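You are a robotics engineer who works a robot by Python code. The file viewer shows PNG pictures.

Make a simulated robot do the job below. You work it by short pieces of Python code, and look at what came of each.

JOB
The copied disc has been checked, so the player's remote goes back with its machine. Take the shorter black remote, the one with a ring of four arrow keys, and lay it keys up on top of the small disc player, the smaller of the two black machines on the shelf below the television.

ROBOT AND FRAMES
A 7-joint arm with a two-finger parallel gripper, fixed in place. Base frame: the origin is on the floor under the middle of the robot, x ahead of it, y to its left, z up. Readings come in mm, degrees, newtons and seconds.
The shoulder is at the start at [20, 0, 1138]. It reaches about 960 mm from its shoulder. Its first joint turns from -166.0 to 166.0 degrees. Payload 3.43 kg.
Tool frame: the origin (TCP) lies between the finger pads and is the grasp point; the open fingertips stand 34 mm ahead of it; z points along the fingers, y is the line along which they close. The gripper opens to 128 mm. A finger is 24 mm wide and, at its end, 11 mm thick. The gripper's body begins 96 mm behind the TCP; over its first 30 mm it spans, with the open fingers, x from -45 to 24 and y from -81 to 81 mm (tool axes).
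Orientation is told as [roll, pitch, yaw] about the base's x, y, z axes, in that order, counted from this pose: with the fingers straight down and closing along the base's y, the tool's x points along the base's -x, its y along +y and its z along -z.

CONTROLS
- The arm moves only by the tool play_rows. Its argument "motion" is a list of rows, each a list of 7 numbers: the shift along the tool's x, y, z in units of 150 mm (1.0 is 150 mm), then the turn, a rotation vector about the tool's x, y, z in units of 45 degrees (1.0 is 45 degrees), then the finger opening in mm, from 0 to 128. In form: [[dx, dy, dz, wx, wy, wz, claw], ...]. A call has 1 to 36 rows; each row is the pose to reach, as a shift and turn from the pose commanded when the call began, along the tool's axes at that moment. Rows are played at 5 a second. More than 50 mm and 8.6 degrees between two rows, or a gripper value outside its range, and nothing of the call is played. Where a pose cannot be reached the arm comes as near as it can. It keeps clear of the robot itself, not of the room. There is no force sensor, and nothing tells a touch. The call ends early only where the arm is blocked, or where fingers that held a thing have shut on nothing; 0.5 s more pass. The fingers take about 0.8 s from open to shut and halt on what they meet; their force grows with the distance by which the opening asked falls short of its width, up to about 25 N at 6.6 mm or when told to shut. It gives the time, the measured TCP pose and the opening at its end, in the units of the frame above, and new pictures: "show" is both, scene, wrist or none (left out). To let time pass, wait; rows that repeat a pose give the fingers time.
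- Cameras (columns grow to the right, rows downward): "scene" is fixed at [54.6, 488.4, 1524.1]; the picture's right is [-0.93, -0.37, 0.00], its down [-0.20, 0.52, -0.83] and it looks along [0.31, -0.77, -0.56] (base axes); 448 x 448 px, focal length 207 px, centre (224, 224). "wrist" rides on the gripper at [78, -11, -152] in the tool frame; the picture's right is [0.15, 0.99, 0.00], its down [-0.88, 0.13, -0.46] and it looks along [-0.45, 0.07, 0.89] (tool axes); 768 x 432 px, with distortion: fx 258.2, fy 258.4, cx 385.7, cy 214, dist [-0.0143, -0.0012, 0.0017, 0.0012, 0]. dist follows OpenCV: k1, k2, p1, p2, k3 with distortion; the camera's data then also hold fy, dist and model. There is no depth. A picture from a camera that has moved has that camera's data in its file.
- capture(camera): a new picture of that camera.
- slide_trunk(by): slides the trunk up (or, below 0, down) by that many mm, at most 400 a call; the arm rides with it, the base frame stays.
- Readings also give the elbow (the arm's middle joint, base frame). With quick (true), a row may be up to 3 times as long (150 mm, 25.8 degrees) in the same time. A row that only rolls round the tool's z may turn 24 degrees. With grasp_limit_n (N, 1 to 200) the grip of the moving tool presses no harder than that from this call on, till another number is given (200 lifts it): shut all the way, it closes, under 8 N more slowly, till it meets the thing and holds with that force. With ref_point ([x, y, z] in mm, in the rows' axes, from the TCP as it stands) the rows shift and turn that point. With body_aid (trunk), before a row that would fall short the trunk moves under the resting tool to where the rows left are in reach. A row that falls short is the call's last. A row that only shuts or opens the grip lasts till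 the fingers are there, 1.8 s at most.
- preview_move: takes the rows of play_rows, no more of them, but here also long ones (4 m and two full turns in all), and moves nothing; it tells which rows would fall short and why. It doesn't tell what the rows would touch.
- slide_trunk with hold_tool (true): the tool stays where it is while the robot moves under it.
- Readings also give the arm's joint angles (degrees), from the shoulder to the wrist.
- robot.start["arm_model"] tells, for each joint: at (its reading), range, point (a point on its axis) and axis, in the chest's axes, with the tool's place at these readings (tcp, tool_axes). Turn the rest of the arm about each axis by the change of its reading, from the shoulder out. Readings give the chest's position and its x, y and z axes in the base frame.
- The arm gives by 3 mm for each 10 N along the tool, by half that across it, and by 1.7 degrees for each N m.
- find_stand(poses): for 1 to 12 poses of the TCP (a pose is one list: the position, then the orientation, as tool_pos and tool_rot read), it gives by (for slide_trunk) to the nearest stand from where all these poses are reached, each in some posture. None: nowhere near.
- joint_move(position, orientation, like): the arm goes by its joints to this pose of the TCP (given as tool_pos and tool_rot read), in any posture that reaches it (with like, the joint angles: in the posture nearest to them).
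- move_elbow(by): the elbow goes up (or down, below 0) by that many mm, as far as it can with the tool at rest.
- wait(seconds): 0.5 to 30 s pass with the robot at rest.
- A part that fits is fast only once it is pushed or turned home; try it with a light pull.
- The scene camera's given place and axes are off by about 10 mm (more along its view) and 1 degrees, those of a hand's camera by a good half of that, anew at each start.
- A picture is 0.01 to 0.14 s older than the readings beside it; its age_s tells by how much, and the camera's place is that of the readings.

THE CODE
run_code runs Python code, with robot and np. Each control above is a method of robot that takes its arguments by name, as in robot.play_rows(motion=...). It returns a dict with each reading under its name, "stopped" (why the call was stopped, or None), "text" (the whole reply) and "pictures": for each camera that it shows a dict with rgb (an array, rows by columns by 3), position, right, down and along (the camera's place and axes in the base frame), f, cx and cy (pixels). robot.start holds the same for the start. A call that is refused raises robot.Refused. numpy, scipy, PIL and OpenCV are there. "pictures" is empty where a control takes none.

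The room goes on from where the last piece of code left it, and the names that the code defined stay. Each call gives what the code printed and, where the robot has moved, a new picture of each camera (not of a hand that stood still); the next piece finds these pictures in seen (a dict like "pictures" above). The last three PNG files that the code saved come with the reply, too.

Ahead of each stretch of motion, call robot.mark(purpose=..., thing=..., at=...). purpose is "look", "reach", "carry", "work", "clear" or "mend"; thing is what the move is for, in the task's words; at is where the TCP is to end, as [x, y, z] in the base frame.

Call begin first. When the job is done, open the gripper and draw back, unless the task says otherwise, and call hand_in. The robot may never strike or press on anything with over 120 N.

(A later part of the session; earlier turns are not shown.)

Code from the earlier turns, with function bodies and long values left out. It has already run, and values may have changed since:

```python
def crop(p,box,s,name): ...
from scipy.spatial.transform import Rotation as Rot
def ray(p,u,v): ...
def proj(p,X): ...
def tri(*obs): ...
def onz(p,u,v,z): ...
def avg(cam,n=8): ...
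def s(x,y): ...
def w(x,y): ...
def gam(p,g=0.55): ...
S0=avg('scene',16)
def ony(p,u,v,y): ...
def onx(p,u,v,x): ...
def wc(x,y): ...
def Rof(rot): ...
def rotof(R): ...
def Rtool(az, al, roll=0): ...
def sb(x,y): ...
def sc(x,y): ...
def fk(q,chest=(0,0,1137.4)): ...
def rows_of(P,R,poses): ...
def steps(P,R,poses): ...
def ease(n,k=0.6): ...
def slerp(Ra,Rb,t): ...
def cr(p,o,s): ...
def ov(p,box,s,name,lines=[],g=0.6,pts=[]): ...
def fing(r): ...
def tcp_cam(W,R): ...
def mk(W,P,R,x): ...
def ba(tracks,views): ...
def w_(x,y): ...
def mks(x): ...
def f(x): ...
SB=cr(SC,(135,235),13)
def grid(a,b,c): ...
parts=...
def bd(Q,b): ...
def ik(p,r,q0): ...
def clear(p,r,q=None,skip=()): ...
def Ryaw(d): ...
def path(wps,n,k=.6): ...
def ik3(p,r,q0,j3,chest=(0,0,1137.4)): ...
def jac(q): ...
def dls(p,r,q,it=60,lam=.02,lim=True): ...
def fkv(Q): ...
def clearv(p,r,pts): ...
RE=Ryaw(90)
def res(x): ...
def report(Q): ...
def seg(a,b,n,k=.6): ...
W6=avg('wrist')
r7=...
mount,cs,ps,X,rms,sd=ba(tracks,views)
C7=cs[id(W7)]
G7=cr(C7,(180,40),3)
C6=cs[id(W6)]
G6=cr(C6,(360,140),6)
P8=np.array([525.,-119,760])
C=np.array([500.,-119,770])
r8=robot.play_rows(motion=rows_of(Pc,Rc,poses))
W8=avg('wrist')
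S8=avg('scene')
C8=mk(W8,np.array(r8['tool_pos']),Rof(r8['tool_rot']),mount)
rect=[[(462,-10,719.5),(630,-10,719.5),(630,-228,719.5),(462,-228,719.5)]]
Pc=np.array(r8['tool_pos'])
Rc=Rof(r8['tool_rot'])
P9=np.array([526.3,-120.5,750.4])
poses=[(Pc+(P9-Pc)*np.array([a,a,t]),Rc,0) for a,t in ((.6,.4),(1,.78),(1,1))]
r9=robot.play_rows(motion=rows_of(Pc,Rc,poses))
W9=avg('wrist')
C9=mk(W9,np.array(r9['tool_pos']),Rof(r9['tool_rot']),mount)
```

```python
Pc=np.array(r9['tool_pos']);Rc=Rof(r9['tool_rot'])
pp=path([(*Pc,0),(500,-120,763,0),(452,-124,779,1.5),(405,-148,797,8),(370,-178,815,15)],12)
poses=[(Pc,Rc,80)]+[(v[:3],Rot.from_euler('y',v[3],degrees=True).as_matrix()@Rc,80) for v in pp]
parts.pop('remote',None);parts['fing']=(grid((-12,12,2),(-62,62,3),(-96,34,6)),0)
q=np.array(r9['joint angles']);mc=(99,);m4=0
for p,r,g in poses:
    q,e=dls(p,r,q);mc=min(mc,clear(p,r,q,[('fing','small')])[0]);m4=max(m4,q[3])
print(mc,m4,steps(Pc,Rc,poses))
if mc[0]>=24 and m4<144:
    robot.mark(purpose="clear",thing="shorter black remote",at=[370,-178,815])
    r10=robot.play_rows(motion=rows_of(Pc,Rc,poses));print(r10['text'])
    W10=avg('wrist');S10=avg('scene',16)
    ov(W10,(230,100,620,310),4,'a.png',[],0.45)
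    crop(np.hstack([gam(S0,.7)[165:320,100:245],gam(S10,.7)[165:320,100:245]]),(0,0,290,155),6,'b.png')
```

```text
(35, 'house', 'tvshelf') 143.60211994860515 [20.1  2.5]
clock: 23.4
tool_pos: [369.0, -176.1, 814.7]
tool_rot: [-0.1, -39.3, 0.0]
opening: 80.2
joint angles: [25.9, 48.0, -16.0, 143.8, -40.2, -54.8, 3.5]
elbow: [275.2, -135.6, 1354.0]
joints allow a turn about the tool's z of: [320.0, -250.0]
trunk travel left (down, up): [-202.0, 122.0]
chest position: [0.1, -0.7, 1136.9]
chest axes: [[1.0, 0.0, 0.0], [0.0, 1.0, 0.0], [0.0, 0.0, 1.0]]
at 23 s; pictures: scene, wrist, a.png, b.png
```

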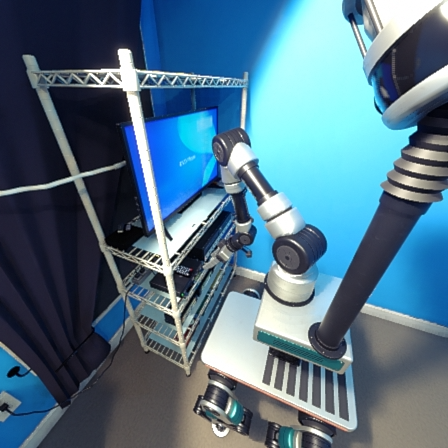

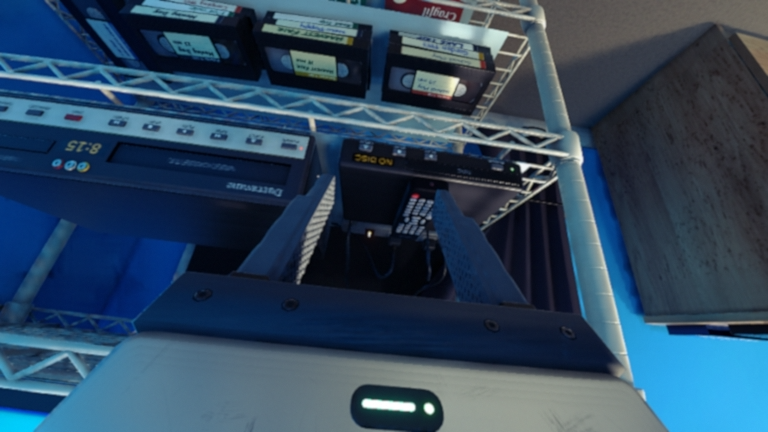

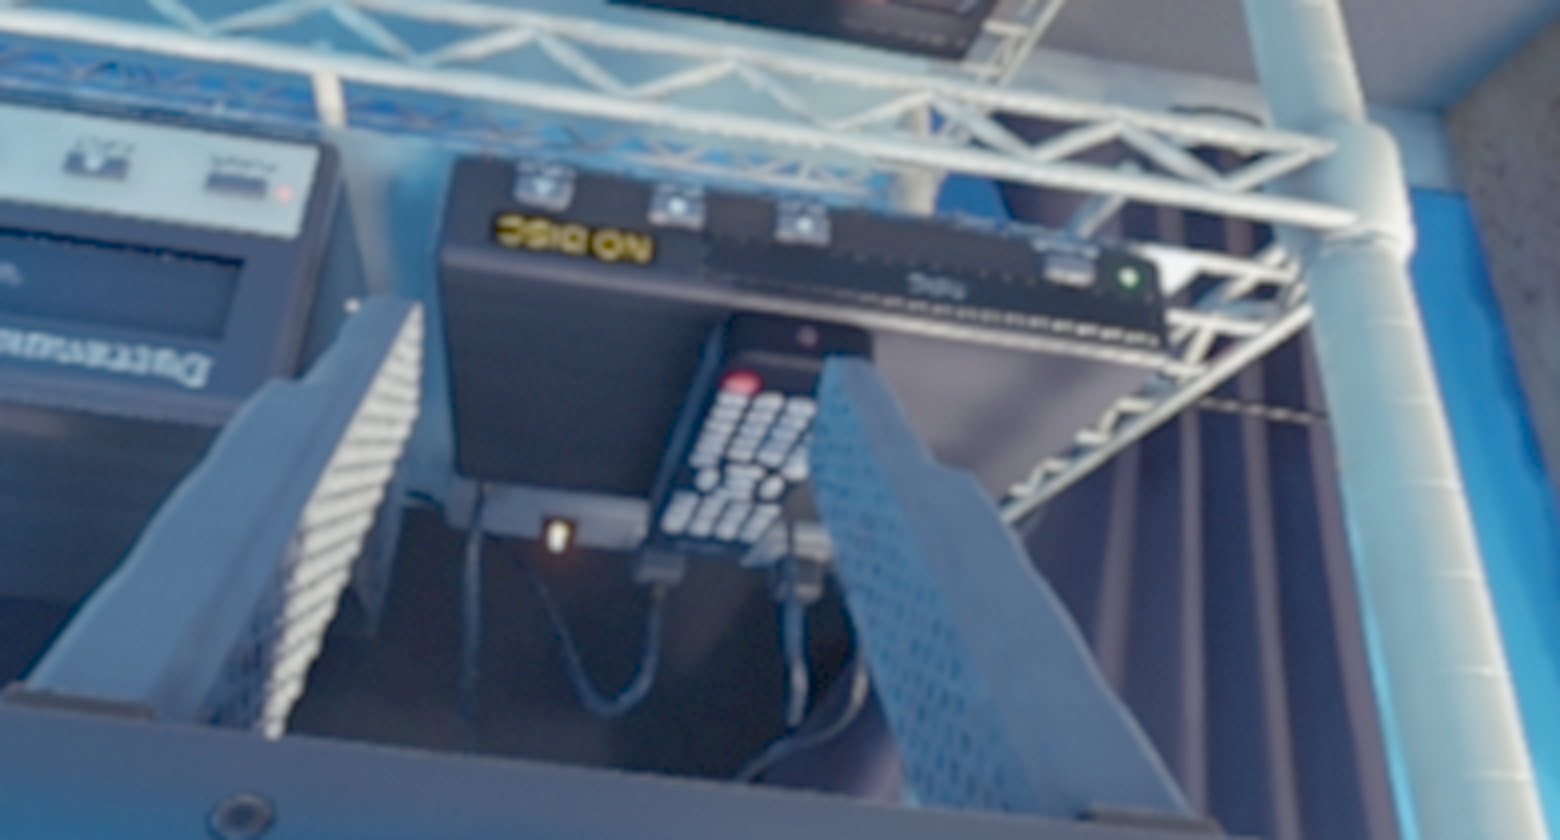

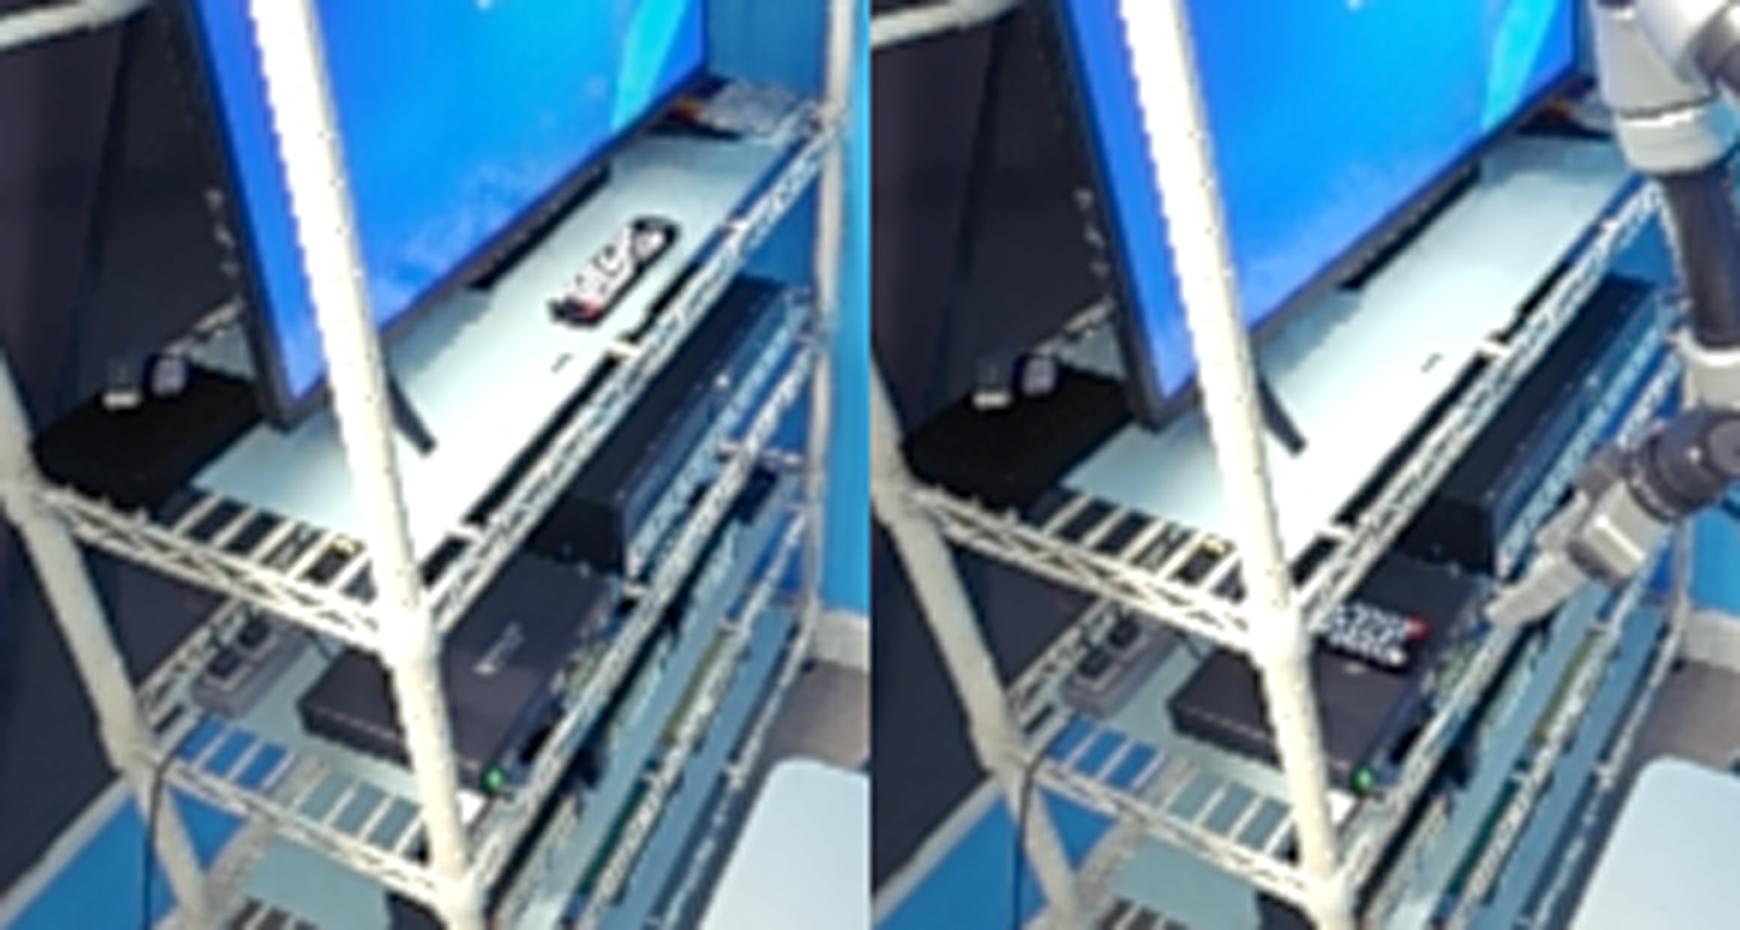

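Request:
hand_in()

```text
Handed in.
```

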